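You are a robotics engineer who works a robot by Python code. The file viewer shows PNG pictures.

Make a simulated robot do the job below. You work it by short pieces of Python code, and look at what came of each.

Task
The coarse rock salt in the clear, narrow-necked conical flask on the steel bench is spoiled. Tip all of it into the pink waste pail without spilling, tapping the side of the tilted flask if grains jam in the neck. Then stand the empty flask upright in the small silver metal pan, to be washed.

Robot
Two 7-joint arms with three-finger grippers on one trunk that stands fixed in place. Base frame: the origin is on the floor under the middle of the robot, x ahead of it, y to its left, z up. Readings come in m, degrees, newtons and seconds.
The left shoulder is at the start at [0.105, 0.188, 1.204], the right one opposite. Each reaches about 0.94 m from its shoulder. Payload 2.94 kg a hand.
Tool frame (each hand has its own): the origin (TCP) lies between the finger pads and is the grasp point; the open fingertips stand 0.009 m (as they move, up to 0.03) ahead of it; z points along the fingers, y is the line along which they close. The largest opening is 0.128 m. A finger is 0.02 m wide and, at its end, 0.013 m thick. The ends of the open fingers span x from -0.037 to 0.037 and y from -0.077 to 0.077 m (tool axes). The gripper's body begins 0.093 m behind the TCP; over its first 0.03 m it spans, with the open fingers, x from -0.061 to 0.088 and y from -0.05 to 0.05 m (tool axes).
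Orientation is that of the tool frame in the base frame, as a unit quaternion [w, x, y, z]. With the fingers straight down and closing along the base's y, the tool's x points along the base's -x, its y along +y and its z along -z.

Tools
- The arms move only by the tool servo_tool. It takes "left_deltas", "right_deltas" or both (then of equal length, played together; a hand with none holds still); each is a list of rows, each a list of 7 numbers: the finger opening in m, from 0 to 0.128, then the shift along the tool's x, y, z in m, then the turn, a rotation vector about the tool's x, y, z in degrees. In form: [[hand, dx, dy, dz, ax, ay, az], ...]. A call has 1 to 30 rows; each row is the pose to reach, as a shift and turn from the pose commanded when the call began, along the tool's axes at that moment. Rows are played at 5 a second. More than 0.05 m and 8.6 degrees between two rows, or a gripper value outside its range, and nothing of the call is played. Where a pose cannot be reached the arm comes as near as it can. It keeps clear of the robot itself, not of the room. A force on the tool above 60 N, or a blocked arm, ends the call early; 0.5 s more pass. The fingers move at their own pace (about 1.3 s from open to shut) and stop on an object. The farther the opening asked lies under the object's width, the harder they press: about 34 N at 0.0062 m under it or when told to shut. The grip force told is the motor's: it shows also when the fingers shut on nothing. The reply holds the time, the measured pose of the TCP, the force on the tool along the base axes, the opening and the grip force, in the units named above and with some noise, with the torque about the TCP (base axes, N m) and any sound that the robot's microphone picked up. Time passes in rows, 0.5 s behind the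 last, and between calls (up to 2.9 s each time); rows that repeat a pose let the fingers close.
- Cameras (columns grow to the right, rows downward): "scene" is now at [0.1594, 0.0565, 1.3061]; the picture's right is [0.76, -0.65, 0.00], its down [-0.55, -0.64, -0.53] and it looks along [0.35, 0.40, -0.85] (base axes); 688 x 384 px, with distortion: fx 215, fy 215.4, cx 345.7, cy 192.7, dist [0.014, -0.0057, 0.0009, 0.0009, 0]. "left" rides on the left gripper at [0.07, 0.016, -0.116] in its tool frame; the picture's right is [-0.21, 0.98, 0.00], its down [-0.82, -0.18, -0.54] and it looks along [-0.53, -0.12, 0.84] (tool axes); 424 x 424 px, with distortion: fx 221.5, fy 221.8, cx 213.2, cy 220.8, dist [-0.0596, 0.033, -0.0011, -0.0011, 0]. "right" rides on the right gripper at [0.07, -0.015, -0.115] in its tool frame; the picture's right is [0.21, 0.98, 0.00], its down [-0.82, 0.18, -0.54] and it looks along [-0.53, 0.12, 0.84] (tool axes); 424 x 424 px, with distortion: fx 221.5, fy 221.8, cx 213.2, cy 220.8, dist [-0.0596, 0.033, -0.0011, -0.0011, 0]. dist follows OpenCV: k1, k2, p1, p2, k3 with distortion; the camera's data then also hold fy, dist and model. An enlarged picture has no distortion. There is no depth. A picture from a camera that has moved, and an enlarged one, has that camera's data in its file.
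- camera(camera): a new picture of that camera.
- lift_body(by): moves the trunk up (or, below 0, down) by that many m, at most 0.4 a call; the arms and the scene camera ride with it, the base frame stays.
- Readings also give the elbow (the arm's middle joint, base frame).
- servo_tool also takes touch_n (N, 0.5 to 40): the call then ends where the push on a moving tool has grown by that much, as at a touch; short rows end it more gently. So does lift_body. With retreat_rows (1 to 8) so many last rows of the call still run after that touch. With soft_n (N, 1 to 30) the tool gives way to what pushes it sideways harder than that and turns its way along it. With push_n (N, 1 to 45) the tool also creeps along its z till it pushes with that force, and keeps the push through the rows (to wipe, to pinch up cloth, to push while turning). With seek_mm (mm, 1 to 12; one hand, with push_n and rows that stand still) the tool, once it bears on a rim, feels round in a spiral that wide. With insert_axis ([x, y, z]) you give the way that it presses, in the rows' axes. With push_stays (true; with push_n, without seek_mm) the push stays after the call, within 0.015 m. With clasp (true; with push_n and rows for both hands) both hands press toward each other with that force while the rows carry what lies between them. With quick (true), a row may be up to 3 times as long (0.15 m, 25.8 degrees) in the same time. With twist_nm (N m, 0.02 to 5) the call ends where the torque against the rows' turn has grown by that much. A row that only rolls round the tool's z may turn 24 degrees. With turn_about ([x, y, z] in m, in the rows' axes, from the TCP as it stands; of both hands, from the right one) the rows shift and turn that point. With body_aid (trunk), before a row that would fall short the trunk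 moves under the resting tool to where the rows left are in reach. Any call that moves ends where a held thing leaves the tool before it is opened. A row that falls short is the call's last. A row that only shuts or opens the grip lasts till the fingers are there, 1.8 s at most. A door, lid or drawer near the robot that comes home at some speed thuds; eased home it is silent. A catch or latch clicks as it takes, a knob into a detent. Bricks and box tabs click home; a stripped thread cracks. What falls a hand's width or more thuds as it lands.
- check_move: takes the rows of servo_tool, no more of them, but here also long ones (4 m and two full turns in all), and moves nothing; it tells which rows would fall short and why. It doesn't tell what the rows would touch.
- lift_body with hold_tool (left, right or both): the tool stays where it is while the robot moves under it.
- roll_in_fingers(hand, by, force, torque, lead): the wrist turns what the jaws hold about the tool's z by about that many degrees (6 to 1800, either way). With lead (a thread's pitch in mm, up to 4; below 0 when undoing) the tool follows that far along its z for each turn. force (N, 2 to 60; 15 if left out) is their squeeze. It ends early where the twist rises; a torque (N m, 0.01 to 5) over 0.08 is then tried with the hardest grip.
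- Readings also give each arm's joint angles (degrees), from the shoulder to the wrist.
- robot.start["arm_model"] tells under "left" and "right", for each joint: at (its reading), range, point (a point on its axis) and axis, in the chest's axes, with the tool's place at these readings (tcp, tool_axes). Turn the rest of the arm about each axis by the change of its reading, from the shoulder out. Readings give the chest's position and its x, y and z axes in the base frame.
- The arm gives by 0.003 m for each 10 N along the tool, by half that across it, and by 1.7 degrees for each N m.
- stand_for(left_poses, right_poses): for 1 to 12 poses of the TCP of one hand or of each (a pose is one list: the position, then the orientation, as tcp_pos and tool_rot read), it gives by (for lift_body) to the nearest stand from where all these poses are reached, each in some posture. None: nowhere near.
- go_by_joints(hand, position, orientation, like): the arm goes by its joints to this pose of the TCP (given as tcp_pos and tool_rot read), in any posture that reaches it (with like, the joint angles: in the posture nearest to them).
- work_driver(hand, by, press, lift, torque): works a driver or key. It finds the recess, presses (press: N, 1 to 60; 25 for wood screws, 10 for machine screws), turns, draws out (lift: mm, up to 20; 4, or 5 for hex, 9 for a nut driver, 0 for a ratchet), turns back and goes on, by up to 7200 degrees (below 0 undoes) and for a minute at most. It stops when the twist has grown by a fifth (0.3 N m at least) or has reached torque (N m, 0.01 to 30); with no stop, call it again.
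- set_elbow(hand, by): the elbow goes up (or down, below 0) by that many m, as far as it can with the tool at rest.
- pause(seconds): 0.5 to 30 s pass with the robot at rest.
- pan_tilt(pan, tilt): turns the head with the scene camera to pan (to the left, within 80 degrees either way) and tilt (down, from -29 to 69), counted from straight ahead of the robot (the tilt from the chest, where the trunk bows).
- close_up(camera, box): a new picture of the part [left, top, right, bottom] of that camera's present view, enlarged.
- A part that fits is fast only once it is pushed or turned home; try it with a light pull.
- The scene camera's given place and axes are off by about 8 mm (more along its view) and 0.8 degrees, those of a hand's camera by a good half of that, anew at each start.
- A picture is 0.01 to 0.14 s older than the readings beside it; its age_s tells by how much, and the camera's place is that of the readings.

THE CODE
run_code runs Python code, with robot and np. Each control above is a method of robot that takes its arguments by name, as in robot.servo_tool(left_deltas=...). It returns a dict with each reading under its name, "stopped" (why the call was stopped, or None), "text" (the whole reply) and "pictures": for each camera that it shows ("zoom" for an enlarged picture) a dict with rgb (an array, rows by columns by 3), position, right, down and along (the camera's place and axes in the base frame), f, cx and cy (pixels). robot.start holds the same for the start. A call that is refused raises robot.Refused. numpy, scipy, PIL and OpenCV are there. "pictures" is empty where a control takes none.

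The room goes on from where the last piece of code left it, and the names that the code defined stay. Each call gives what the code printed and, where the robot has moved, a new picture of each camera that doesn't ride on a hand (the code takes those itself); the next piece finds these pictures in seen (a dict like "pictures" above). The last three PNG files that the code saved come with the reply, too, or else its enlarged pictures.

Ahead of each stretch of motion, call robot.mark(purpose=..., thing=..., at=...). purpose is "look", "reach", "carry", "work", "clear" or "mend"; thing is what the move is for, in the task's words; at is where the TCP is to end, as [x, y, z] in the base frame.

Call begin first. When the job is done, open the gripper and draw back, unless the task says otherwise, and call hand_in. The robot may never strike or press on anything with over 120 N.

Request:
begin()

```text
The code runs in /workdir/runs/start0.
time: 0.0
left_tcp_pos: [0.3897, 0.5679, 1.1817]
left_tool_rot: [-0.001, 0.0, 1.0, 0.0]
left_wrist_force: [-0.5, -0.6, -0.5]
left_torque: [0.01, 0.01, 0.02]
left_opening: 0.128
left_gripper_force: 0.0
left_joint angles: [130.1, 35.1, 80.8, 94.4, 73.6, 108.9, 73.6]
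left_elbow: [0.4509, 0.2564, 1.3025]
right_tcp_pos: [0.561, 0.0428, 1.1336]
right_tool_rot: [0.0, 0.0, 1.0, 0.0]
right_wrist_force: [0.3, -1.3, 0.7]
right_torque: [-0.01, 0.03, 0.03]
right_opening: 0.128
right_gripper_force: 0.0
right_joint angles: [118.4, 40.4, -52.8, 89.8, -85.3, 112.7, -102.7]
right_elbow: [0.4619, -0.2518, 1.2371]
trunk travel left (down, up): [-0.4, 0.147]
chest position: [0.0565, -0.0011, 1.192]
chest axes: [[0.8757, 0.0, -0.4829], [0.0, 1.0, 0.0], [0.4829, 0.0, 0.8757]]
head pan, tilt: [49.3, 57.9]
at 0 s; pictures: scene
```

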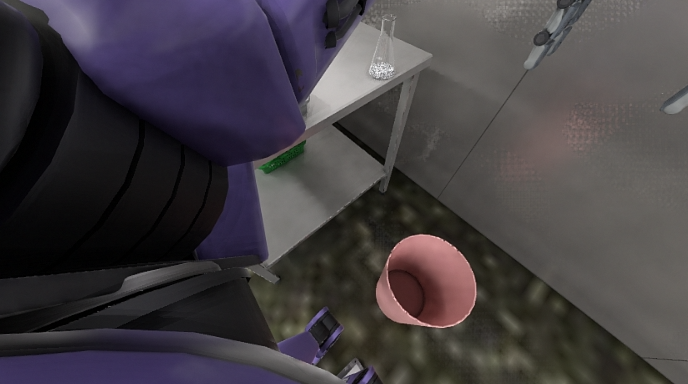

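```python
import json
from PIL import Image
print({k:(v if k not in('pictures','arm_model','text') else '...') for k,v in robot.start.items()})
print(robot.start['arm_model'])
p=robot.start['pictures']['scene']
print({k:v for k,v in p.items() if k!='rgb'})
def save(p,name,scale=1):
    im=Image.fromarray(np.asarray(p['rgb']).astype(np.uint8))
    if scale!=1: im=im.resize((int(im.width*scale),int(im.height*scale)),Image.LANCZOS)
    im.save(name)
pl=robot.camera(camera='left')['pictures']['left']
pr=robot.camera(camera='right')['pictures']['right']
ps=robot.camera(camera='scene')['pictures']['scene']
save(pl,'l.png',2);save(pr,'r.png',2);save(ps,'s.png',2)
for q in (pl,pr,ps): print({k:v for k,v in q.items() if k!='rgb'})
```

```text
{'stopped': None, 'text': '...', 'time': 0.0, 'left_tcp_pos': [0.3897, 0.5679, 1.1817], 'left_tool_rot': [-0.001, 0.0, 1.0, 0.0], 'left_wrist_force': [-0.5, -0.6, -0.5], 'left_torque': [0.01, 0.01, 0.02], 'left_opening': 0.128, 'left_gripper_force': 0.0, 'left_joint angles': [130.1, 35.1, 80.8, 94.4, 73.6, 108.9, 73.6], 'left_elbow': [0.4509, 0.2564, 1.3025], 'right_tcp_pos': [0.561, 0.0428, 1.1336], 'right_tool_rot': [0.0, 0.0, 1.0, 0.0], 'right_wrist_force': [0.3, -1.3, 0.7], 'right_torque': [-0.01, 0.03, 0.03], 'right_opening': 0.128, 'right_gripper_force': 0.0, 'right_joint angles': [118.4, 40.4, -52.8, 89.8, -85.3, 112.7, -102.7], 'right_elbow': [0.4619, -0.2518, 1.2371], 'trunk travel left (down, up)': [-0.4, 0.147], 'chest position': [0.0565, -0.0011, 1.192], 'chest axes': [[0.8757, 0.0, -0.4829], [0.0, 1.0, 0.0], [0.4829, 0.0, 0.8757]], 'head pan, tilt': [49.3, 57.9], 'pictures': '...', 'arm_model': '...'}
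{'left': {'at': [130.1, 35.13, 80.8, 94.36, 73.63, 108.92, 73.63], 'range': [[-66.0, 170.0], [-23.0, 147.0], [-147.0, 147.0], [2.0, 144.0], [-164.0, 164.0], [-115.0, 115.0], [-172.0, 172.0]], 'point': [[0.02, 0.1256, 0.0], [0.0365, 0.1881, 0.0339], [0.116, 0.2005, 0.1077], [0.2909, 0.258, 0.2866], [0.2709, 0.3614, 0.3248], [0.1818, 0.5687, 0.3603], [0.2083, 0.5687, 0.3121]], 'axis': [[0.0, -0.9553, -0.2955], [-0.6441, -0.2261, 0.7308], [-0.7278, -0.1132, -0.6764], [-0.5981, -0.3778, 0.7068], [0.3899, -0.9077, -0.1552], [-0.8403, -0.2818, -0.4631], [-0.4827, 0.0001, 0.8758]], 'slides': [False, False, False, False, False, False, False], 'tcp': [0.2967, 0.5687, 0.1519], 'tool_axes': [[-0.8758, 0.0001, -0.4827], [0.0002, 1.0, 0.0], [0.4827, -0.0001, -0.8758]]}, 'right': {'at': [118.43, 40.42, -52.84, 89.79, -85.29, 112.68, -102.75], 'range': [[-66.0, 170.0], [-23.0, 147.0], [-147.0, 147.0], [2.0, 144.0], [-164.0, 164.0], [-115.0, 115.0], [-172.0, 172.0]], 'point': [[0.02, -0.1256, 0.0], [0.039, -0.1892, 0.0304], [0.1272, -0.2162, 0.0888], [0.3328, -0.2511, 0.2385], [0.3572, -0.1622, 0.3021], [0.3553, 0.0434, 0.4017], [0.3819, 0.0434, 0.3536]], 'axis': [[0.0, -0.9553, 0.2955], [0.4761, -0.2599, -0.8401], [0.8081, -0.2475, 0.5345], [-0.5889, -0.3567, 0.7252], [-0.0082, 0.8999, 0.436], [-0.8538, 0.2207, -0.4716], [0.4835, 0.0, -0.8754]], 'slides': [False, False, False, False, False, False, False], 'tcp': [0.4704, 0.0434, 0.1934], 'tool_axes': [[-0.8753, 0.0, -0.4835], [0.0, 1.0, 0.0], [0.4835, 0.0, -0.8754]]}}
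{'position': array([0.1594, 0.0565, 1.3061]), 'right': array([ 0.7581, -0.6522,  0.    ]), 'down': array([-0.5527, -0.6424, -0.5309]), 'along': array([ 0.3463,  0.4025, -0.8474]), 'f': 215.0, 'cx': 345.7, 'cy': 192.7, 'fy': 215.4, 'dist': array([ 0.014 , -0.0057,  0.0009,  0.0009,  0.    ]), 'model': 'radial', 'age_s': 0.023}
{'position': array([0.3193, 0.5852, 1.2974]), 'right': array([2.152e-01, 9.766e-01, 1.000e-04]), 'down': array([ 0.8206, -0.181 ,  0.542 ]), 'along': array([ 0.5293, -0.1165, -0.8403]), 'f': 221.5, 'cx': 213.2, 'cy': 220.8, 'fy': 221.8, 'dist': array([-0.0596,  0.033 , -0.0011, -0.0011,  0.    ]), 'model': 'radial', 'age_s': 0.025}
{'position': array([0.491 , 0.0275, 1.2492]), 'right': array([-0.215 ,  0.9766, -0.001 ]), 'down': array([0.8218, 0.1814, 0.5401]), 'along': array([ 0.5277,  0.1153, -0.8416]), 'f': 221.5, 'cx': 213.2, 'cy': 220.8, 'fy': 221.8, 'dist': array([-0.0596,  0.033 , -0.0011, -0.0011,  0.    ]), 'model': 'radial', 'age_s': 0.041}
{'position': array([0.1594, 0.0565, 1.3061]), 'right': array([ 0.7581, -0.6522,  0.    ]), 'down': array([-0.5527, -0.6424, -0.5309]), 'along': array([ 0.3463,  0.4025, -0.8474]), 'f': 215.0, 'cx': 345.7, 'cy': 192.7, 'fy': 215.4, 'dist': array([ 0.014 , -0.0057,  0.0009,  0.0009,  0.    ]), 'model': 'radial', 'age_s': 0.023}
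at 0 s; pictures: l.png, r.png, s.png
```

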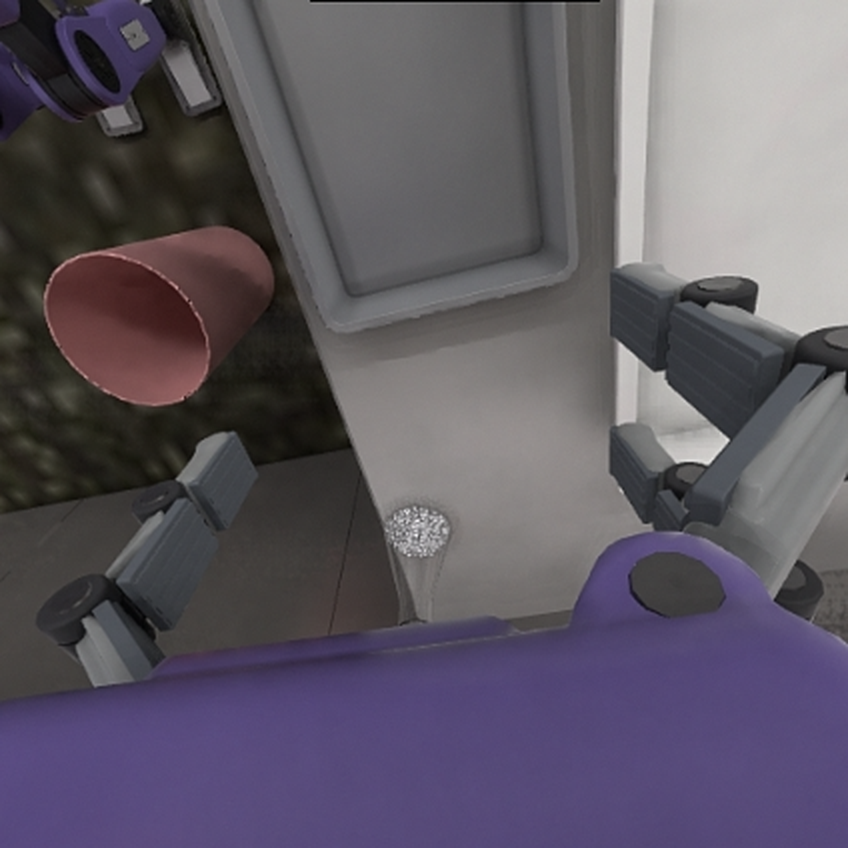

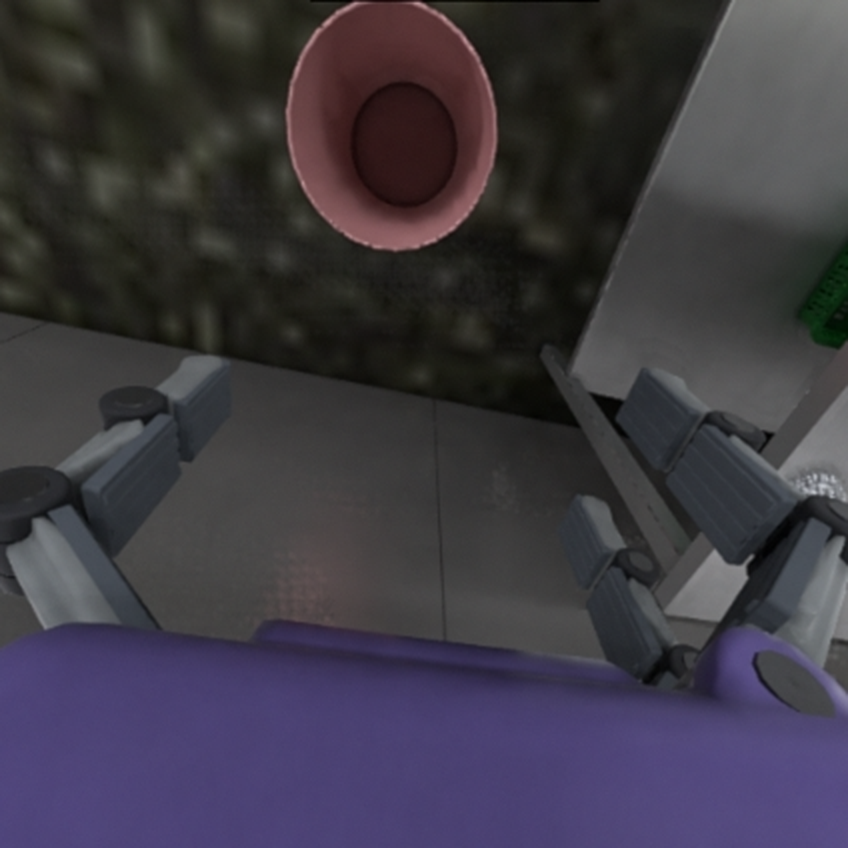

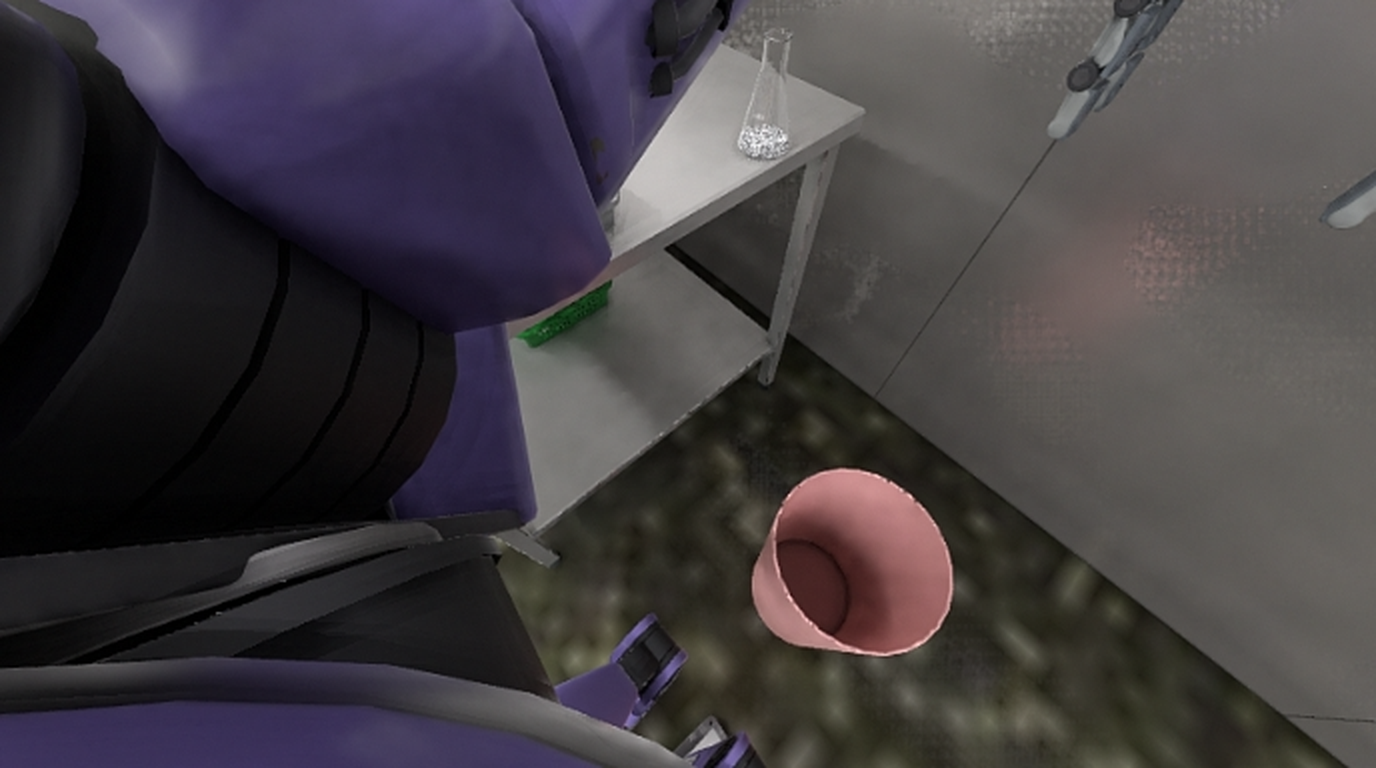

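```python
import cv2
from scipy.spatial.transform import Rotation as Rot
def ray(p,u,v):
    if 'dist' in p and p['dist'] is not None and np.any(p['dist']):
        K=np.array([[p['f'],0,p['cx']],[0,p.get('fy',p['f']),p['cy']],[0,0,1]])
        x,y=cv2.undistortPoints(np.array([[[u,v]]],float),K,np.array(p['dist']))[0,0]
    else:
        x=(u-p['cx'])/p['f']; y=(v-p['cy'])/p.get('fy',p['f'])
    d=x*np.array(p['right'])+y*np.array(p['down'])+np.array(p['along'])
    return np.array(p['position']),d/np.linalg.norm(d)
def proj(p,X):
    X=np.atleast_2d(X)-np.array(p['position'])
    c=np.stack([X@np.array(p['right']),X@np.array(p['down']),X@np.array(p['along'])],1)
    K=np.array([[p['f'],0,p['cx']],[0,p.get('fy',p['f']),p['cy']],[0,0,1]])
    d=np.array(p['dist']) if 'dist' in p and p['dist'] is not None else np.zeros(5)
    return cv2.projectPoints(c,np.zeros(3),np.zeros(3),K,d)[0][:,0]
def atz(p,u,v,z):
    o,d=ray(p,u,v); return o+d*(z-o[2])/d[2]
def tri(*rs):
    A=np.zeros((3,3));b=np.zeros(3)
    for o,d in rs:
        M=np.eye(3)-np.outer(d,d);A+=M;b+=M@o
    X=np.linalg.solve(A,b)
    return X,[np.linalg.norm(np.cross(X-o,d)) for o,d in rs]
np.set_printoptions(precision=4,suppress=True)
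z1=robot.close_up(camera='scene',box=[340,5,430,95])['pictures']['zoom']
z2=robot.close_up(camera='left',box=[165,235,255,325])['pictures']['zoom']
save(z1,'z1.png');save(z2,'z2.png')
print(z1['rgb'].shape,{k:v for k,v in z1.items() if k!='rgb'})
print(tri(ray(ps,382,71),ray(pl,209,265)))
```

```text
(382, 688, 3) {'position': array([0.1594, 0.0565, 1.3061]), 'right': array([ 0.7581, -0.6522,  0.    ]), 'down': array([-0.5527, -0.6424, -0.5309]), 'along': array([ 0.3463,  0.4025, -0.8474]), 'f': 920.5, 'cx': 176.8, 'cy': 798.1, 'age_s': 0.023}
(array([0.6762, 0.4959, 0.933 ]), [np.float64(0.010335917058883662), np.float64(0.01033591705888353)])
at 0 s; pictures: z1.png, z2.png
```

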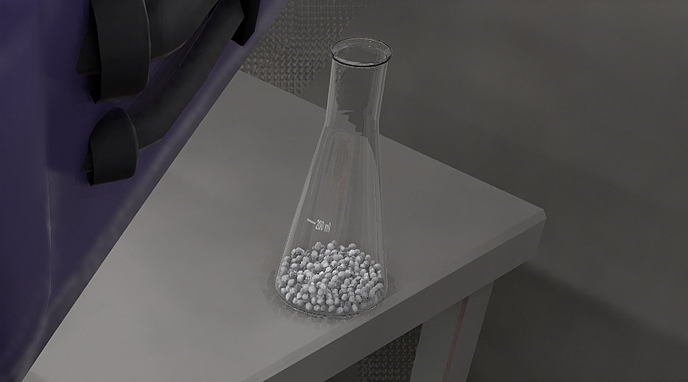

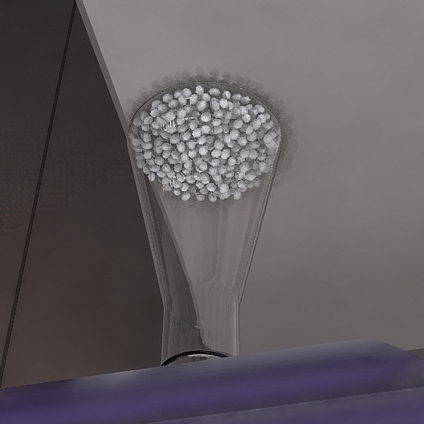

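```python
z3=robot.close_up(camera='left',box=[90,0,310,220])['pictures']['zoom']
z4=robot.close_up(camera='right',box=[364,200,424,280])['pictures']['zoom']
z5=robot.close_up(camera='scene',box=[240,60,360,180])['pictures']['zoom']
save(z3,'z3.png',2);save(z4,'z4.png',2);save(z5,'z5.png',2)
print(tri(ray(z1,331,283),ray(z2,204,143)))
for z in (0.88,0.9,0.92):
    print(z,[atz(pl,u/2,v/2,z+0.04) for u,v in [(328,335),(578,278),(570,0),(207,0)]])
    print('bench',[atz(pl,u/2,v/2,z) for u,v in [(400,600),(190,0),(615,0),(612,400),(560,608)]], atz(z1,545,210,z))
```

```text
(array([0.6764, 0.4945, 0.9325]), [np.float64(0.008545507964349995), np.float64(0.008545507964349858)])
0.88 [array([0.4293, 0.4722, 0.92  ]), array([0.427 , 0.6902, 0.92  ]), array([0.2557, 0.6918, 0.92  ]), array([0.2078, 0.4699, 0.92  ])]
bench [array([0.8446, 0.4298, 0.88  ]), array([0.1937, 0.4462, 0.88  ]), array([0.256 , 0.7334, 0.88  ]), array([0.5735, 0.7324, 0.88  ]), array([0.9168, 0.6599, 0.88  ])] [1.0001 0.5193 0.88  ]
0.9 [array([0.4235, 0.4782, 0.94  ]), array([0.4213, 0.6846, 0.94  ]), array([0.2591, 0.6862, 0.94  ]), array([0.2137, 0.476 , 0.94  ])]
bench [array([0.8194, 0.4372, 0.9   ]), array([0.1998, 0.4529, 0.9   ]), array([0.259 , 0.7263, 0.9   ]), array([0.5613, 0.7254, 0.9   ]), array([0.8882, 0.6564, 0.9   ])] [0.9606 0.4976 0.9   ]
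0.92 [array([0.4177, 0.4842, 0.96  ]), array([0.4156, 0.6791, 0.96  ]), array([0.2625, 0.6805, 0.96  ]), array([0.2196, 0.4821, 0.96  ])]
bench [array([0.7943, 0.4447, 0.92  ]), array([0.2058, 0.4595, 0.92  ]), array([0.2621, 0.7192, 0.92  ]), array([0.5491, 0.7183, 0.92  ]), array([0.8596, 0.6528, 0.92  ])] [0.9211 0.4759 0.92  ]
at 0 s; pictures: z3.png, z4.png, z5.png
```

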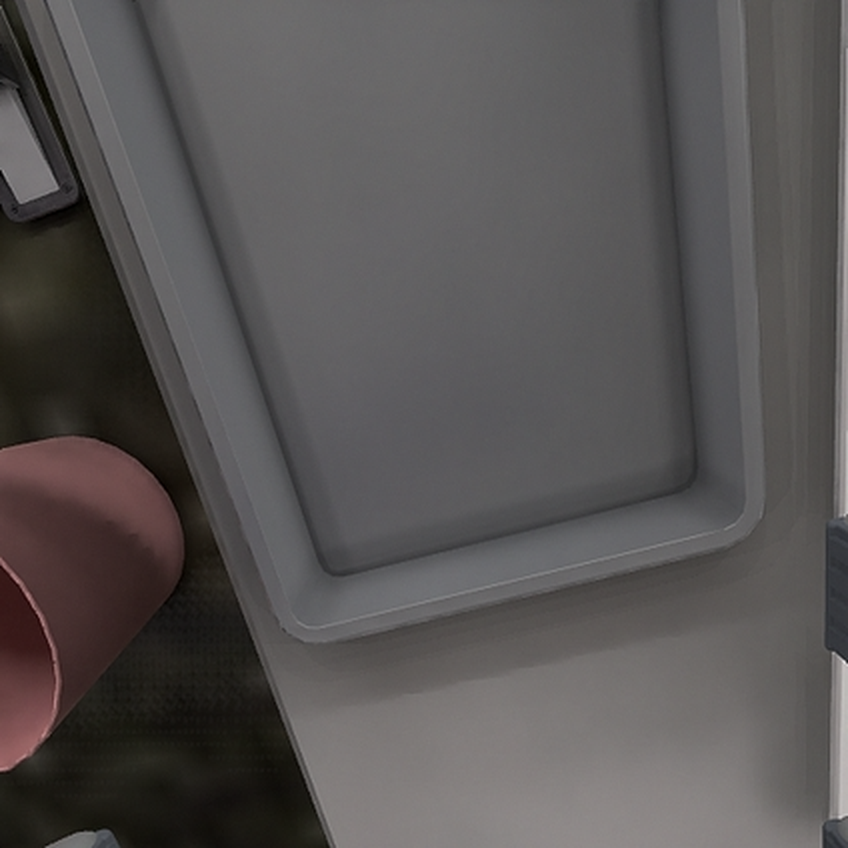

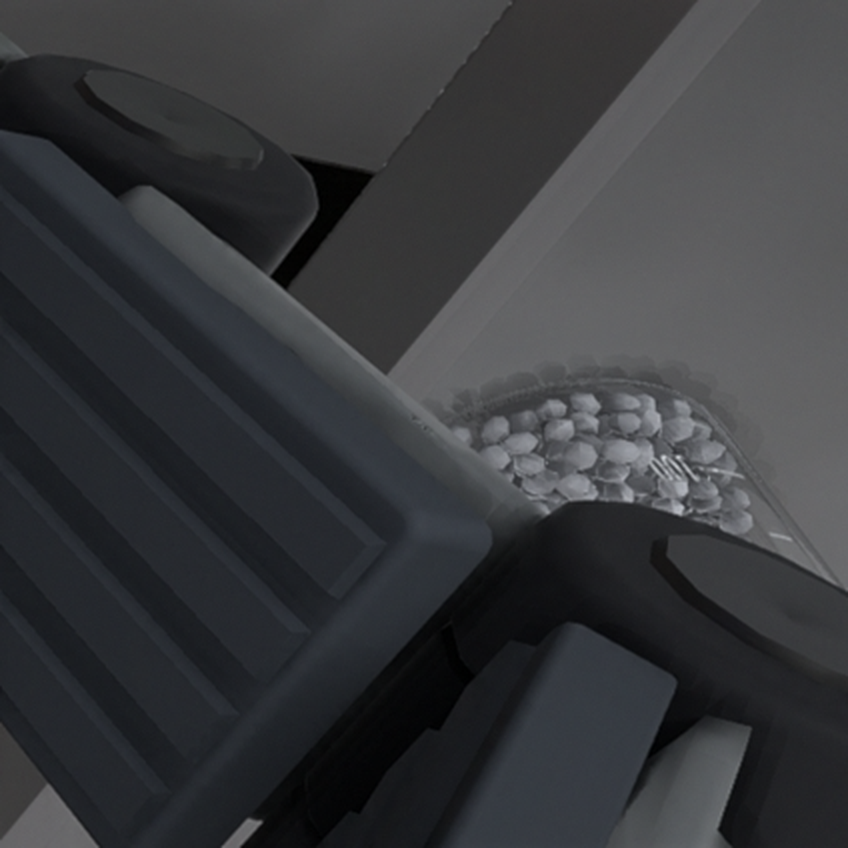

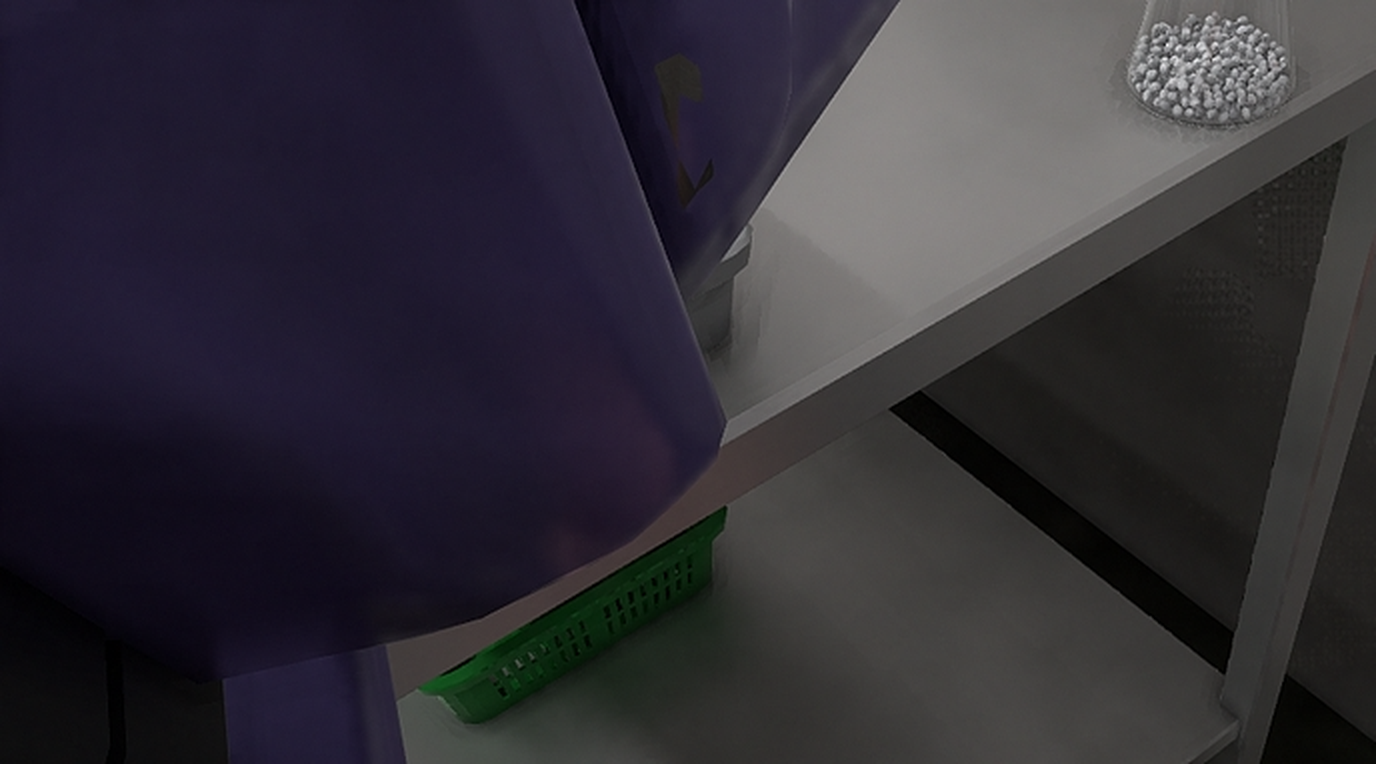

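```python
za=robot.close_up(camera='scene',box=[360,220,490,340])['pictures']['zoom']
zb=robot.close_up(camera='left',box=[10,95,150,215])['pictures']['zoom']
zc=robot.close_up(camera='right',box=[130,0,270,140])['pictures']['zoom']
save(za,'za.png',2);save(zb,'zb.png',2);save(zc,'zc.png',2)
```

```text
at 0 s; pictures: za.png, zb.png, zc.png
```

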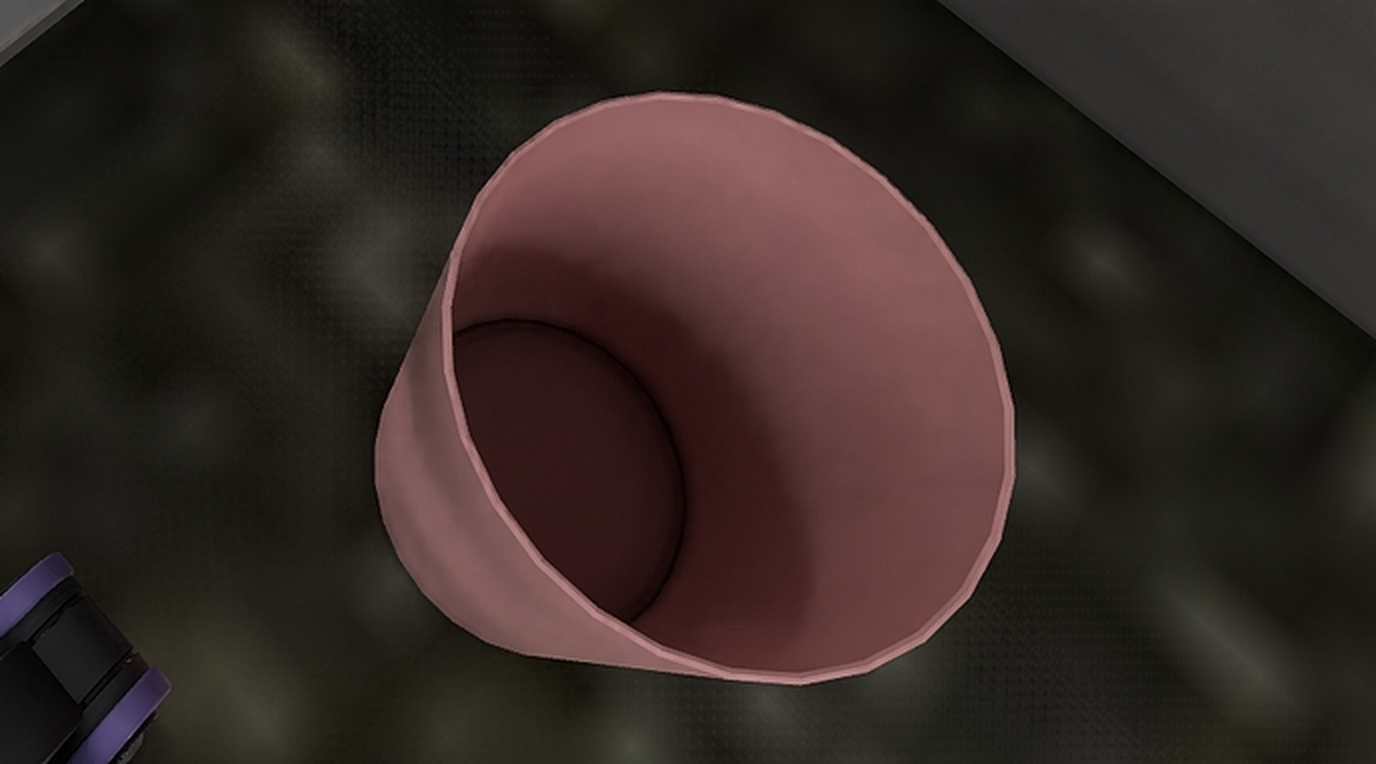

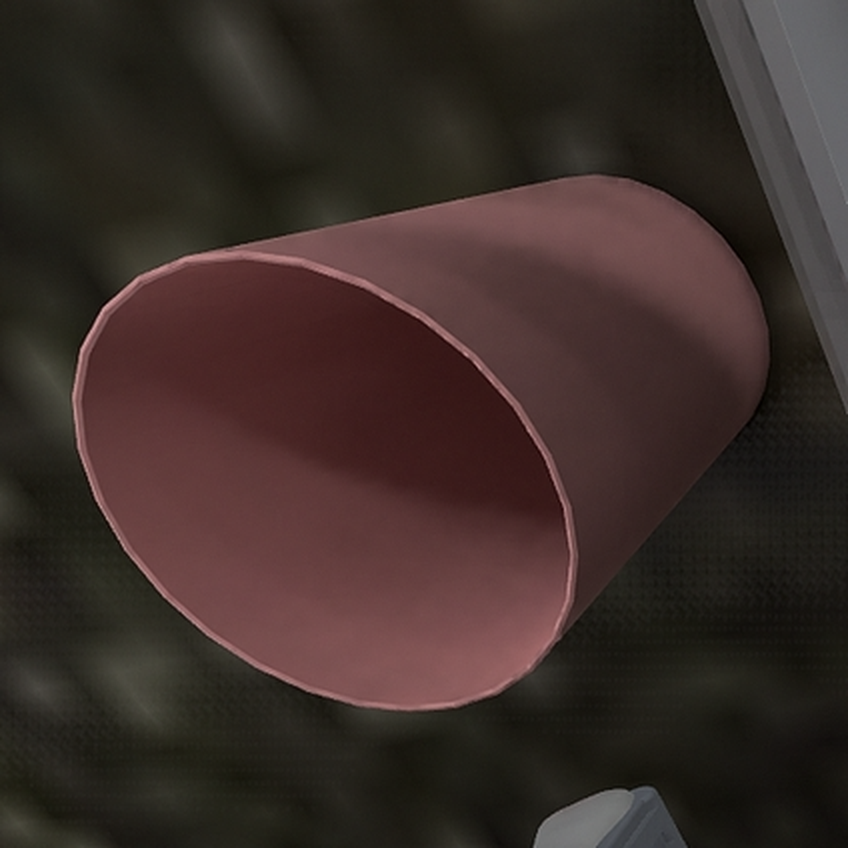

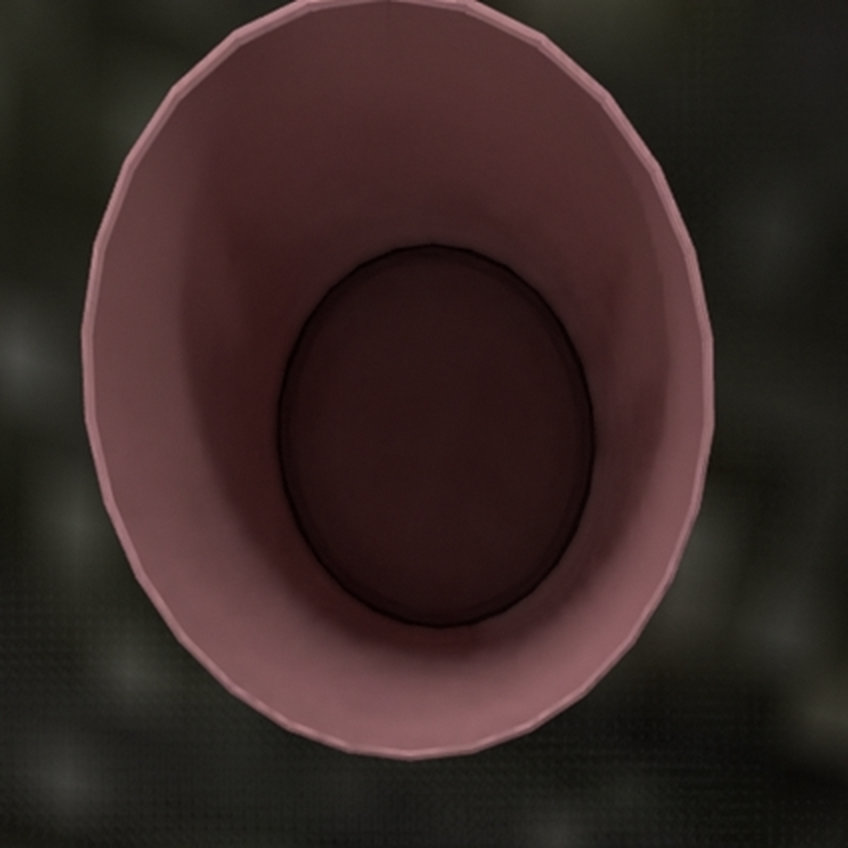

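```python
from scipy.optimize import least_squares
A=[(665,93),(800,122),(920,210),(1000,360),(1014,470),(970,597),(865,670),(760,682),(600,614),(490,500),(443,330),(475,200),(555,122)]
B=[(235,251),(385,291),(500,380),(565,490),(577,580),(530,675),(420,711),(300,690),(160,598),(85,470),(75,370),(130,280)]
C=[(305,0),(175,88),(95,240),(82,350),(105,503),(180,640),(290,728),(410,759),(535,732),(637,640),(700,505),(714,350),(660,165),(545,35)]
def res(x):
    r=[]
    for p,P in((za,A),(zb,B),(zc,C)):
        for u,v in P:
            X=atz(p,u/2,v/2,x[2]); r.append(np.hypot(X[0]-x[0],X[1]-x[1])-x[3])
    return r
s=least_squares(res,[.5,0,.4,.15]);print(s.x,np.round(s.fun,3))
for p,P in((za,A),(zb,B),(zc,C)):
    Q=np.array([atz(p,u/2,v/2,s.x[2]) for u,v in P])
    t=least_squares(lambda x:np.hypot(Q[:,0]-x[0],Q[:,1]-x[1])-x[2],[.5,0,.15]);print(t.x,np.abs(t.fun).max())
print([atz(zc,u/2,v/2,0.005) for u,v in [(432,243),(278,430),(440,628),(595,440)]])
# wall/floor line
print([atz(ps,u/2,v/2,0) for u,v in [(790,337),(878,402),(1340,765)]])
print([atz(pr,u/2,v/2,0) for u,v in [(0,314),(435,399),(560,422)]])
print([atz(pl,u/2,v/2,0) for u,v in [(0,513),(345,449)]])
print('leg',atz(ps,767/2,386/2,0),atz(pr,548/2,347/2,0))
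# bench edge
for z in (0.88,0.9,0.92,0.94):
    print(z,[atz(z5,u/2,v/2,z) for u,v in [(727,428),(1376,57)]],[atz(z1,u,v,z) for u,v in [(235,382),(543,208),(240,68)]])
    print('   ',[atz(z2,u,v,z) for u,v in [(76,0),(205,320)]],[atz(z4,u/2,v/2,z) for u,v in [(388,372),(698,0),(762,0)]])
```

```text
[ 0.4777 -0.0203  0.5078  0.1494] [ 0.01   0.013  0.014  0.008  0.006  0.003 -0.002 -0.004 -0.008 -0.004
 -0.001  0.003  0.007  0.007  0.007  0.006  0.002 -0.002 -0.006 -0.012
 -0.01  -0.005 -0.003  0.001  0.006  0.     0.002  0.003  0.002  0.001
 -0.001 -0.004 -0.006 -0.006 -0.008 -0.008 -0.006 -0.004 -0.002]
[ 0.4869 -0.0185  0.1529] 0.0016657653528514282
[ 0.4698 -0.0163  0.1479] 0.002158522649375577
[ 0.4757 -0.0249  0.1468] 0.0012782841243868803
[array([ 0.3527, -0.0569,  0.005 ]), array([ 0.4909, -0.1541,  0.005 ]), array([ 0.5989, -0.0033,  0.005 ]), array([0.4436, 0.0914, 0.005 ])]
[array([1.1242, 0.5958, 0.    ]), array([ 1.1422,  0.2009, -0.    ]), array([ 1.1578, -1.0881,  0.    ])]
[array([ 1.114 , -1.0969,  0.    ]), array([1.1126, 0.1909, 0.    ]), array([1.1056, 0.6098, 0.    ])]
[array([ 1.1035, -1.333 ,  0.    ]), array([1.1051, 0.1182, 0.    ])]
leg [0.8966 0.4986 0.    ] [0.8717 0.4794 0.    ]
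0.88 [array([0.3919, 0.5017, 0.88  ]), array([0.8502, 0.5135, 0.88  ])] [array([0.6112, 0.5136, 0.88  ]), array([1.0016, 0.5228, 0.88  ]), array([0.9957, 0.9233, 0.88  ])]
    [array([0.6045, 0.4446, 0.88  ]), array([0.8656, 0.4508, 0.88  ])] [array([0.6778, 0.4509, 0.88  ]), array([0.592 , 0.4517, 0.88  ]), array([0.5895, 0.463 , 0.88  ])]
0.9 [array([0.381 , 0.4808, 0.9   ]), array([0.8178, 0.4921, 0.9   ])] [array([0.59  , 0.4922, 0.9   ]), array([0.9621, 0.5009, 0.9   ]), array([0.9565, 0.8826, 0.9   ])]
    [array([0.5908, 0.4514, 0.9   ]), array([0.8395, 0.4572, 0.9   ])] [array([0.6676, 0.428 , 0.9   ]), array([0.5865, 0.4288, 0.9   ]), array([0.5842, 0.4394, 0.9   ])]
0.92 [array([0.3701, 0.4599, 0.92  ]), array([0.7854, 0.4706, 0.92  ])] [array([0.5688, 0.4707, 0.92  ]), array([0.9225, 0.479 , 0.92  ]), array([0.9172, 0.8419, 0.92  ])]
    [array([0.5771, 0.4581, 0.92  ]), array([0.8133, 0.4637, 0.92  ])] [array([0.6575, 0.4051, 0.92  ]), array([0.5811, 0.4058, 0.92  ]), array([0.5788, 0.4158, 0.92  ])]
0.94 [array([0.3592, 0.439 , 0.94  ]), array([0.753 , 0.4492, 0.94  ])] [array([0.5476, 0.4493, 0.94  ]), array([0.883 , 0.4571, 0.94  ]), array([0.8779, 0.8013, 0.94  ])]
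    [array([0.5635, 0.4648, 0.94  ]), array([0.7871, 0.4701, 0.94  ])] [array([0.6474, 0.3821, 0.94  ]), array([0.5756, 0.3828, 0.94  ]), array([0.5735, 0.3923, 0.94  ])]
at 0 s; pictures: none, as the robot has not moved
```

```python
z1=robot.close_up(camera='scene',box=[350,8,420,84])['pictures']['zoom']
z2=robot.close_up(camera='left',box=[172,243,246,317])['pictures']['zoom']
def enh(p,name,scale=2,lo=None,hi=None):
    a=np.asarray(p['rgb']).astype(float)
    lo=np.percentile(a,1) if lo is None else lo; hi=np.percentile(a,99.7) if hi is None else hi
    a=np.clip((a-lo)/(hi-lo),0,1)*255
    im=Image.fromarray(a.astype(np.uint8)); im=im.resize((int(im.width*scale),int(im.height*scale)),Image.LANCZOS); im.save(name); return im
enh(z1,'z1.png',3);enh(z2,'z2.png',2)
print('near leg',atz(ps,552/2,562/2,0))
```

```text
near leg [0.0067 0.4874 0.    ]
at 0 s; pictures: z2.png
```

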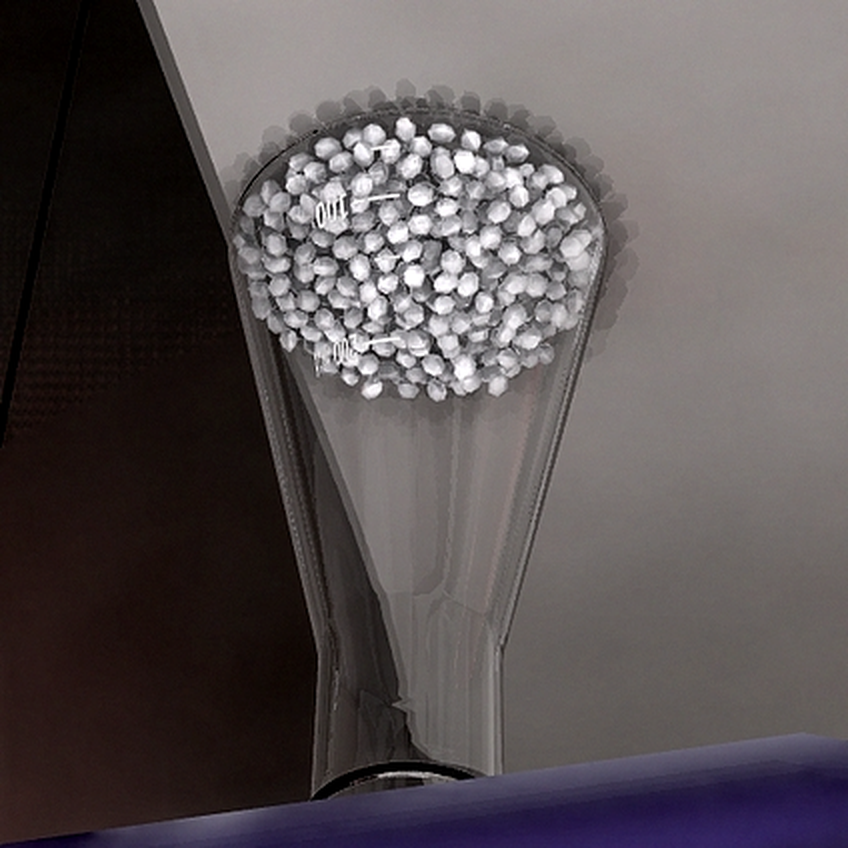

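```python
a=np.asarray(z1['rgb']);print(a.shape)
q=dict(z1);q['rgb']=a[:,194:494];enh(q,'z1.png',3)
```

```text
(382, 688, 3)
at 0 s; pictures: z1.png
```

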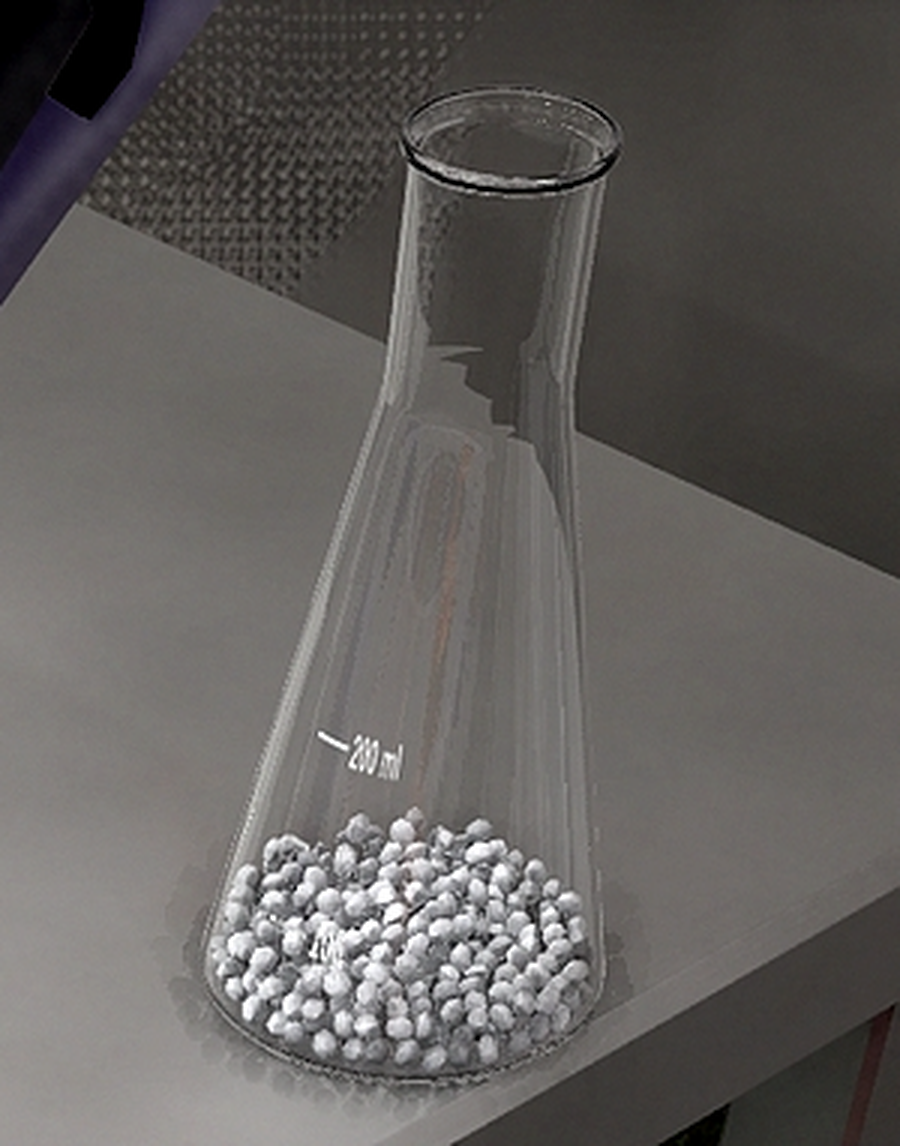

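```python
def s1(u,v): return (u/3+194,v/3)
def s2(u,v): return (u/2,v/2)
def axis_hit(p,uv,xy):
    o,d=ray(p,*uv); t=np.dot(np.array(xy)-o[:2],d[:2])/np.dot(d[:2],d[:2]); X=o+t*d
    return np.hypot(*(X[:2]-xy)),X[2]
def fitbase(p,pts,z):
    Q=np.array([atz(p,u,v,z) for u,v in pts])
    t=least_squares(lambda x:np.hypot(Q[:,0]-x[0],Q[:,1]-x[1])-x[2],[Q[:,0].mean(),Q[:,1].mean(),.04]);return t.x
b1=[s1(*x) for x in [(205,965),(225,1018),(300,1063),(420,1084),(540,1060),(598,1005),(606,965)]]
b2=[s2(*x) for x in [(229,235),(255,175),(320,128),(415,108),(520,128),(585,180),(607,235)]]
for z in (0.885,0.895,0.905,0.92):
    c1=fitbase(z1,b1,z+.004);c2=fitbase(z2,b2,z+.004)
    print(z,c1,c2)
    print('  scene',[np.round(axis_hit(z1,s1(*x),c1[:2]),4) for x in [(384,395),(577,400),(400,135),(624,142),(408,170),(607,180)]])
    print('  left',[np.round(axis_hit(z2,s2(*x),c2[:2]),4) for x in [(315,655),(505,650),(312,790),(503,770)]])
```

```text
0.885 [0.7498 0.5487 0.0463] [0.7046 0.4885 0.0424]
  scene [array([0.02  , 1.0031]), array([0.0185, 1.0047]), array([0.0228, 1.0461]), array([0.0194, 1.0473]), array([0.0205, 1.0406]), array([0.0174, 1.0412])]
  left [array([0.0177, 0.9964]), array([0.018 , 0.9945]), array([0.0167, 1.0246]), array([0.0173, 1.02  ])]
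0.895 [0.7356 0.5369 0.0452] [0.6952 0.4908 0.0414]
  scene [array([0.0195, 1.0104]), array([0.018, 1.012]), array([0.0223, 1.0523]), array([0.0189, 1.0535]), array([0.02 , 1.047]), array([0.017 , 1.0475])]
  left [array([0.0172, 1.0037]), array([0.0175, 1.0019]), array([0.0163, 1.0313]), array([0.0169, 1.0268])]
0.905 [0.7215 0.5251 0.0441] [0.6857 0.4932 0.0403]
  scene [array([0.019 , 1.0176]), array([0.0176, 1.0192]), array([0.0217, 1.0585]), array([0.0185, 1.0597]), array([0.0195, 1.0534]), array([0.0165, 1.0539])]
  left [array([0.0168, 1.0111]), array([0.0171, 1.0093]), array([0.0159, 1.038 ]), array([0.0165, 1.0335])]
0.92 [0.7002 0.5074 0.0424] [0.6716 0.4968 0.0388]
  scene [array([0.0183, 1.0285]), array([0.0169, 1.03  ]), array([0.0209, 1.0679]), array([0.0178, 1.069 ]), array([0.0188, 1.0629]), array([0.0159, 1.0634])]
  left [array([0.0161, 1.0222]), array([0.0164, 1.0205]), array([0.0153, 1.048 ]), array([0.0158, 1.0437])]
at 0 s; pictures: none, as the robot has not moved
```

```python
AM=robot.start['arm_model']
def q2R(q): return Rot.from_quat([q[1],q[2],q[3],q[0]]).as_matrix()
def R2q(R):
    x,y,z,w=Rot.from_matrix(R).as_quat(); return [float(w),float(x),float(y),float(z)]
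def chest(r): return np.array(r['chest position']),np.array(r['chest axes']).T
def fk(h,q,ch):
    m=AM[h];R=np.eye(3);t=np.zeros(3);pts=[];axs=[]
    for i in range(7):
        a=np.array(m['axis'][i]);a=a/np.linalg.norm(a);p=np.array(m['point'][i])
        pts.append(R@p+t);axs.append(R@a)
        Ri=Rot.from_rotvec(a*np.radians(q[i]-m['at'][i])).as_matrix()
        t=t+R@(p-Ri@p);R=R@Ri
    c,C=ch
    return c+C@(R@np.array(m['tcp'])+t),C@R@np.array(m['tool_axes']).T,np.array([c+C@p for p in pts]),np.array([C@a for a in axs])
ch0=chest(robot.start)
print(fk('left',AM['left']['at'],ch0))
def ik(h,P,R,q0,ch,it=60):
    q=np.array(q0,float);rg=np.array(AM[h]['range'])
    for k in range(it):
        p,Rr,pts,axs=fk(h,q,ch)
        e=np.r_[P-p,0.3*Rot.from_matrix(R@Rr.T).as_rotvec()]
        if np.linalg.norm(e)<2e-4:break
        J=np.vstack([np.cross(axs,p-pts).T,0.3*axs.T])
        mid=rg.mean(1);half=(rg[:,1]-rg[:,0])/2
        u=(q-mid)/half
        w=1/(1+8*np.abs(u)**6)
        Jw=J*w
        dq=w*(Jw.T@np.linalg.solve(Jw@Jw.T+1e-4*np.eye(6),e))
        dq=np.degrees(dq);s=np.abs(dq).max()
        if s>10:dq*=10/s
        q=np.clip(q+dq,rg[:,0]+2,rg[:,1]-2)
    return q,np.linalg.norm(e),pts[3]
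def toolR(az,pitch,roll):
    # z along azimuth az, pitched down; roll 0: tool x up (camera on top)
    a,p=np.radians([az,pitch])
    z=np.array([np.cos(a)*np.cos(p),np.sin(a)*np.cos(p),-np.sin(p)])
    x=np.array([np.cos(a)*np.sin(p),np.sin(a)*np.sin(p),np.cos(p)])
    R=np.stack([x,np.cross(z,x),z],1)
    return R@Rot.from_euler('z',roll,degrees=True).as_matrix()
rng=np.random.default_rng(0)
def allik(h,P,R,ch,n=25):
    rg=np.array(AM[h]['range']);out=[]
    for k in range(n):
        q,e,el=ik(h,np.array(P),R,rng.uniform(rg[:,0],rg[:,1]),ch,80)
        if e<1e-3: out.append((q,el))
    return out
for roll in (0,180):
  for az in (30,):
    print('roll',roll,'az',az)
    for q,el in sorted(allik('left',[.70,.49,.97],toolR(az,10,roll),ch0),key=lambda x:x[0][2]): print(np.round(q),el)
```

```text
(array([0.3897, 0.5676, 1.1817]), array([[-1.    ,  0.0002, -0.0002],
       [ 0.0001,  1.    , -0.0001],
       [ 0.0002, -0.0001, -1.    ]]), array([[0.074 , 0.1245, 1.1823],
       [0.1048, 0.187 , 1.2041],
       [0.2101, 0.1994, 1.2303],
       [0.4496, 0.2569, 1.3025],
       [0.4506, 0.3603, 1.3456],
       [0.3897, 0.5676, 1.4197],
       [0.3896, 0.5676, 1.3647]]), array([[-0.1427, -0.9553, -0.2588],
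       [-0.2111, -0.2261,  0.951 ],
       [-0.964 , -0.1132, -0.2409],
       [-0.1824, -0.3778,  0.9078],
       [ 0.2665, -0.9077, -0.3242],
       [-0.9595, -0.2818,  0.0002],
       [ 0.0002,  0.0001,  1.    ]]))
roll 0 az 30
[ 36.  68. -13. 105. -14. -60. -96.] [0.1896 0.5113 1.0257]
[ 35.  66. -11. 105. -14. -59. -98.] [0.1872 0.5064 1.0146]
[  39.   28.   21.  105.  -13.  -49. -148.] [0.1939 0.3485 0.8651]
[  42.   20.   28.  105.  -11.  -46. -161.] [0.2099 0.2979 0.8506]
[  43.   19.   29.  105.  -11.  -46. -162.] [0.211  0.2952 0.8502]
[-47. 141.  29.  99.   1. -65. -29.] [0.3201 0.4371 1.2915]
[  44.   16.   31.  105.  -10.  -46. -167.] [0.2181 0.2764 0.8477]
[ 53.   4.  46. 106.  -5. -44. 170.] [0.257  0.1949 0.8547]
[ 80. -10.  81. 107.   9. -45. 123.] [0.3498 0.0764 0.946 ]
[ 94. -10.  98. 107.  13. -48. 104.] [0.3886 0.0533 1.0087]
[118.   1. 129. 106.  17. -55.  69.] [0.4464 0.0681 1.1473]
roll 180 az 30
[ 128.   81. -145.  105.   -5.  -69.  146.] [0.3251 0.4668 1.2859]
[ 126.   83. -142.  106.   -6.  -69.  144.] [0.3196 0.4727 1.2803]
[ 125.   84. -139.  106.   -6.  -69.  143.] [0.316  0.4764 1.2765]
[ 44.  79. -31. 105. -12. -63. 100.] [0.2106 0.53   1.0955]
[ 40.  76. -25. 105. -13. -62.  95.] [0.203  0.5262 1.0734]
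[ 34.  47.   5. 105. -15. -54.  59.] [0.178  0.4453 0.9284]
[ 34.  46.   6. 105. -15. -54.  58.] [0.1782 0.4401 0.9234]
[-47. 142.  27.  99.   1. -65. 152.] [0.323  0.4329 1.2941]
[-64. 133.  54.  98.  -4. -65. 137.] [0.287  0.4775 1.2537]
[ 76.  -9.  76. 106.   7. -44. -51.] [0.3375 0.087  0.9293]
[ 95. -10. 100. 106.  14. -48. -78.] [0.3919 0.0522 1.0149]
at 0 s; pictures: none, as the robot has not moved
```

```python
r0=robot.start
TP=np.array(r0['left_tcp_pos']);TR=q2R(r0['left_tool_rot'])
def in_tool(p,u,v,y,TP=TP,TR=TR):
    o,d=ray(p,u,v);o=TR.T@(o-TP);d=TR.T@d;return o+d*(y-o[1])/d[1]
print('thumb pad',[in_tool(pl,u/2,v/2,-.064) for u,v in [(235,432),(258,476),(222,532),(215,484)]])
print('finger1',[in_tool(pl,u/2,v/2,.064) for u,v in [(611,270),(611,335),(655,370),(668,298)]])
print('finger2',[in_tool(pl,u/2,v/2,.064) for u,v in [(611,430),(611,478),(650,520),(655,470)]])
# pan
zc_=dict(z5);zc_['position']=z5['position']+0.03*z5['along']
b=atz(zc_,722/2,348/2,.893);print('pan foot',b,axis_hit(zc_,(750/2,228/2),b[:2]+[.012,-.012]))
print('floor corners',[atz(z3,u/2,v/2,.896) for u,v in [(332,577),(698,487),(135,0),(662,0)]])
for h in (.94,.95,.96):print('rim',h,[atz(z3,u/2,v/2,h) for u,v in [(295,640),(762,535),(46,0),(745,0)]])
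print('grasp')
for az in (0,30,60):
    print('az',az)
    for q,el in sorted(allik('left',[.70,.49,.995],toolR(az,20,0),ch0,20),key=lambda x:x[0][2]):
        if el[1]>.15 and el[2]<1.25: print(np.round(q),el)
```

```text
thumb pad [array([ 0.0073, -0.064 ,  0.013 ]), array([-0.012 , -0.064 ,  0.0128]), array([-0.0093, -0.064 , -0.0187]), array([ 0.0026, -0.064 , -0.0099])]
finger1 [array([0.0326, 0.064 , 0.0178]), array([0.0126, 0.064 , 0.0179]), array([ 0.0147,  0.064 , -0.0137]), array([ 0.0341,  0.064 , -0.0179])]
finger2 [array([-0.0229,  0.064 ,  0.0174]), array([-0.0444,  0.064 ,  0.0168]), array([-0.0339,  0.064 , -0.0173]), array([-0.0142,  0.064 , -0.0178])]
pan foot [0.4087 0.5161 0.893 ] (np.float64(0.003295567279622733), np.float64(0.9500358728055729))
floor corners [array([0.4083, 0.4971, 0.896 ]), array([0.4056, 0.669 , 0.896 ]), array([0.2061, 0.4904, 0.896 ]), array([0.2453, 0.6683, 0.896 ])]
rim 0.94 [array([0.421 , 0.4826, 0.94  ]), array([0.4203, 0.6841, 0.94  ]), array([0.2126, 0.4741, 0.94  ]), array([0.2589, 0.6841, 0.94  ])]
rim 0.95 [array([0.4182, 0.4855, 0.95  ]), array([0.4174, 0.6813, 0.95  ]), array([0.2156, 0.4772, 0.95  ]), array([0.2606, 0.6813, 0.95  ])]
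rim 0.96 [array([0.4153, 0.4884, 0.96  ]), array([0.4146, 0.6786, 0.96  ]), array([0.2186, 0.4803, 0.96  ]), array([0.2622, 0.6786, 0.96  ])]
grasp
az 0
[ 48. 102. -44. 100. 162.  17. 121.] [0.1814 0.5458 1.2307]
[  24.   90.   -9.   99. -162.   17.   73.] [0.1561 0.5543 1.1611]
[  25.   70.   10.   99. -134.   30.   25.] [0.1429 0.5311 1.0449]
[  28.   59.   18.   99.   48.  -39. -170.] [0.1509 0.5006 0.9881]
[  67.   13.   67.  101. -154.   82.  -49.] [0.3367 0.2317 0.9102]
[ 75.  10.  75. 101.  20. -86. 122.] [0.3683 0.2018 0.9382]
[ 90.   8.  92. 102.   9. -90. 105.] [0.4181 0.165  1.0071]
[103.  10. 107. 101.  -2. -91.  90.] [0.4504 0.1536 1.0822]
[106.  11. 110. 101.  -4. -91.  87.] [0.4557 0.154  1.0999]
[ 121.   20.  127.  101.  162.   87. -112.] [0.4705 0.1766 1.2014]
az 30
[ 99.  95. -95. 109.   8. -59. -66.] [0.251  0.5206 1.2451]
[ 70.  94. -60. 108.   9. -60. -76.] [0.2334 0.5323 1.2016]
[ 68.  93. -58. 108.   9. -61. -77.] [0.2323 0.5329 1.1982]
az 60
[  89.   79.  -73.   97. -161.   94.  110.] [0.3242 0.4814 1.1763]
[  55.   46.   -6.   96.  -21.  -93. -114.] [0.2916 0.4071 0.9596]
at 0 s; pictures: none, as the robot has not moved
```

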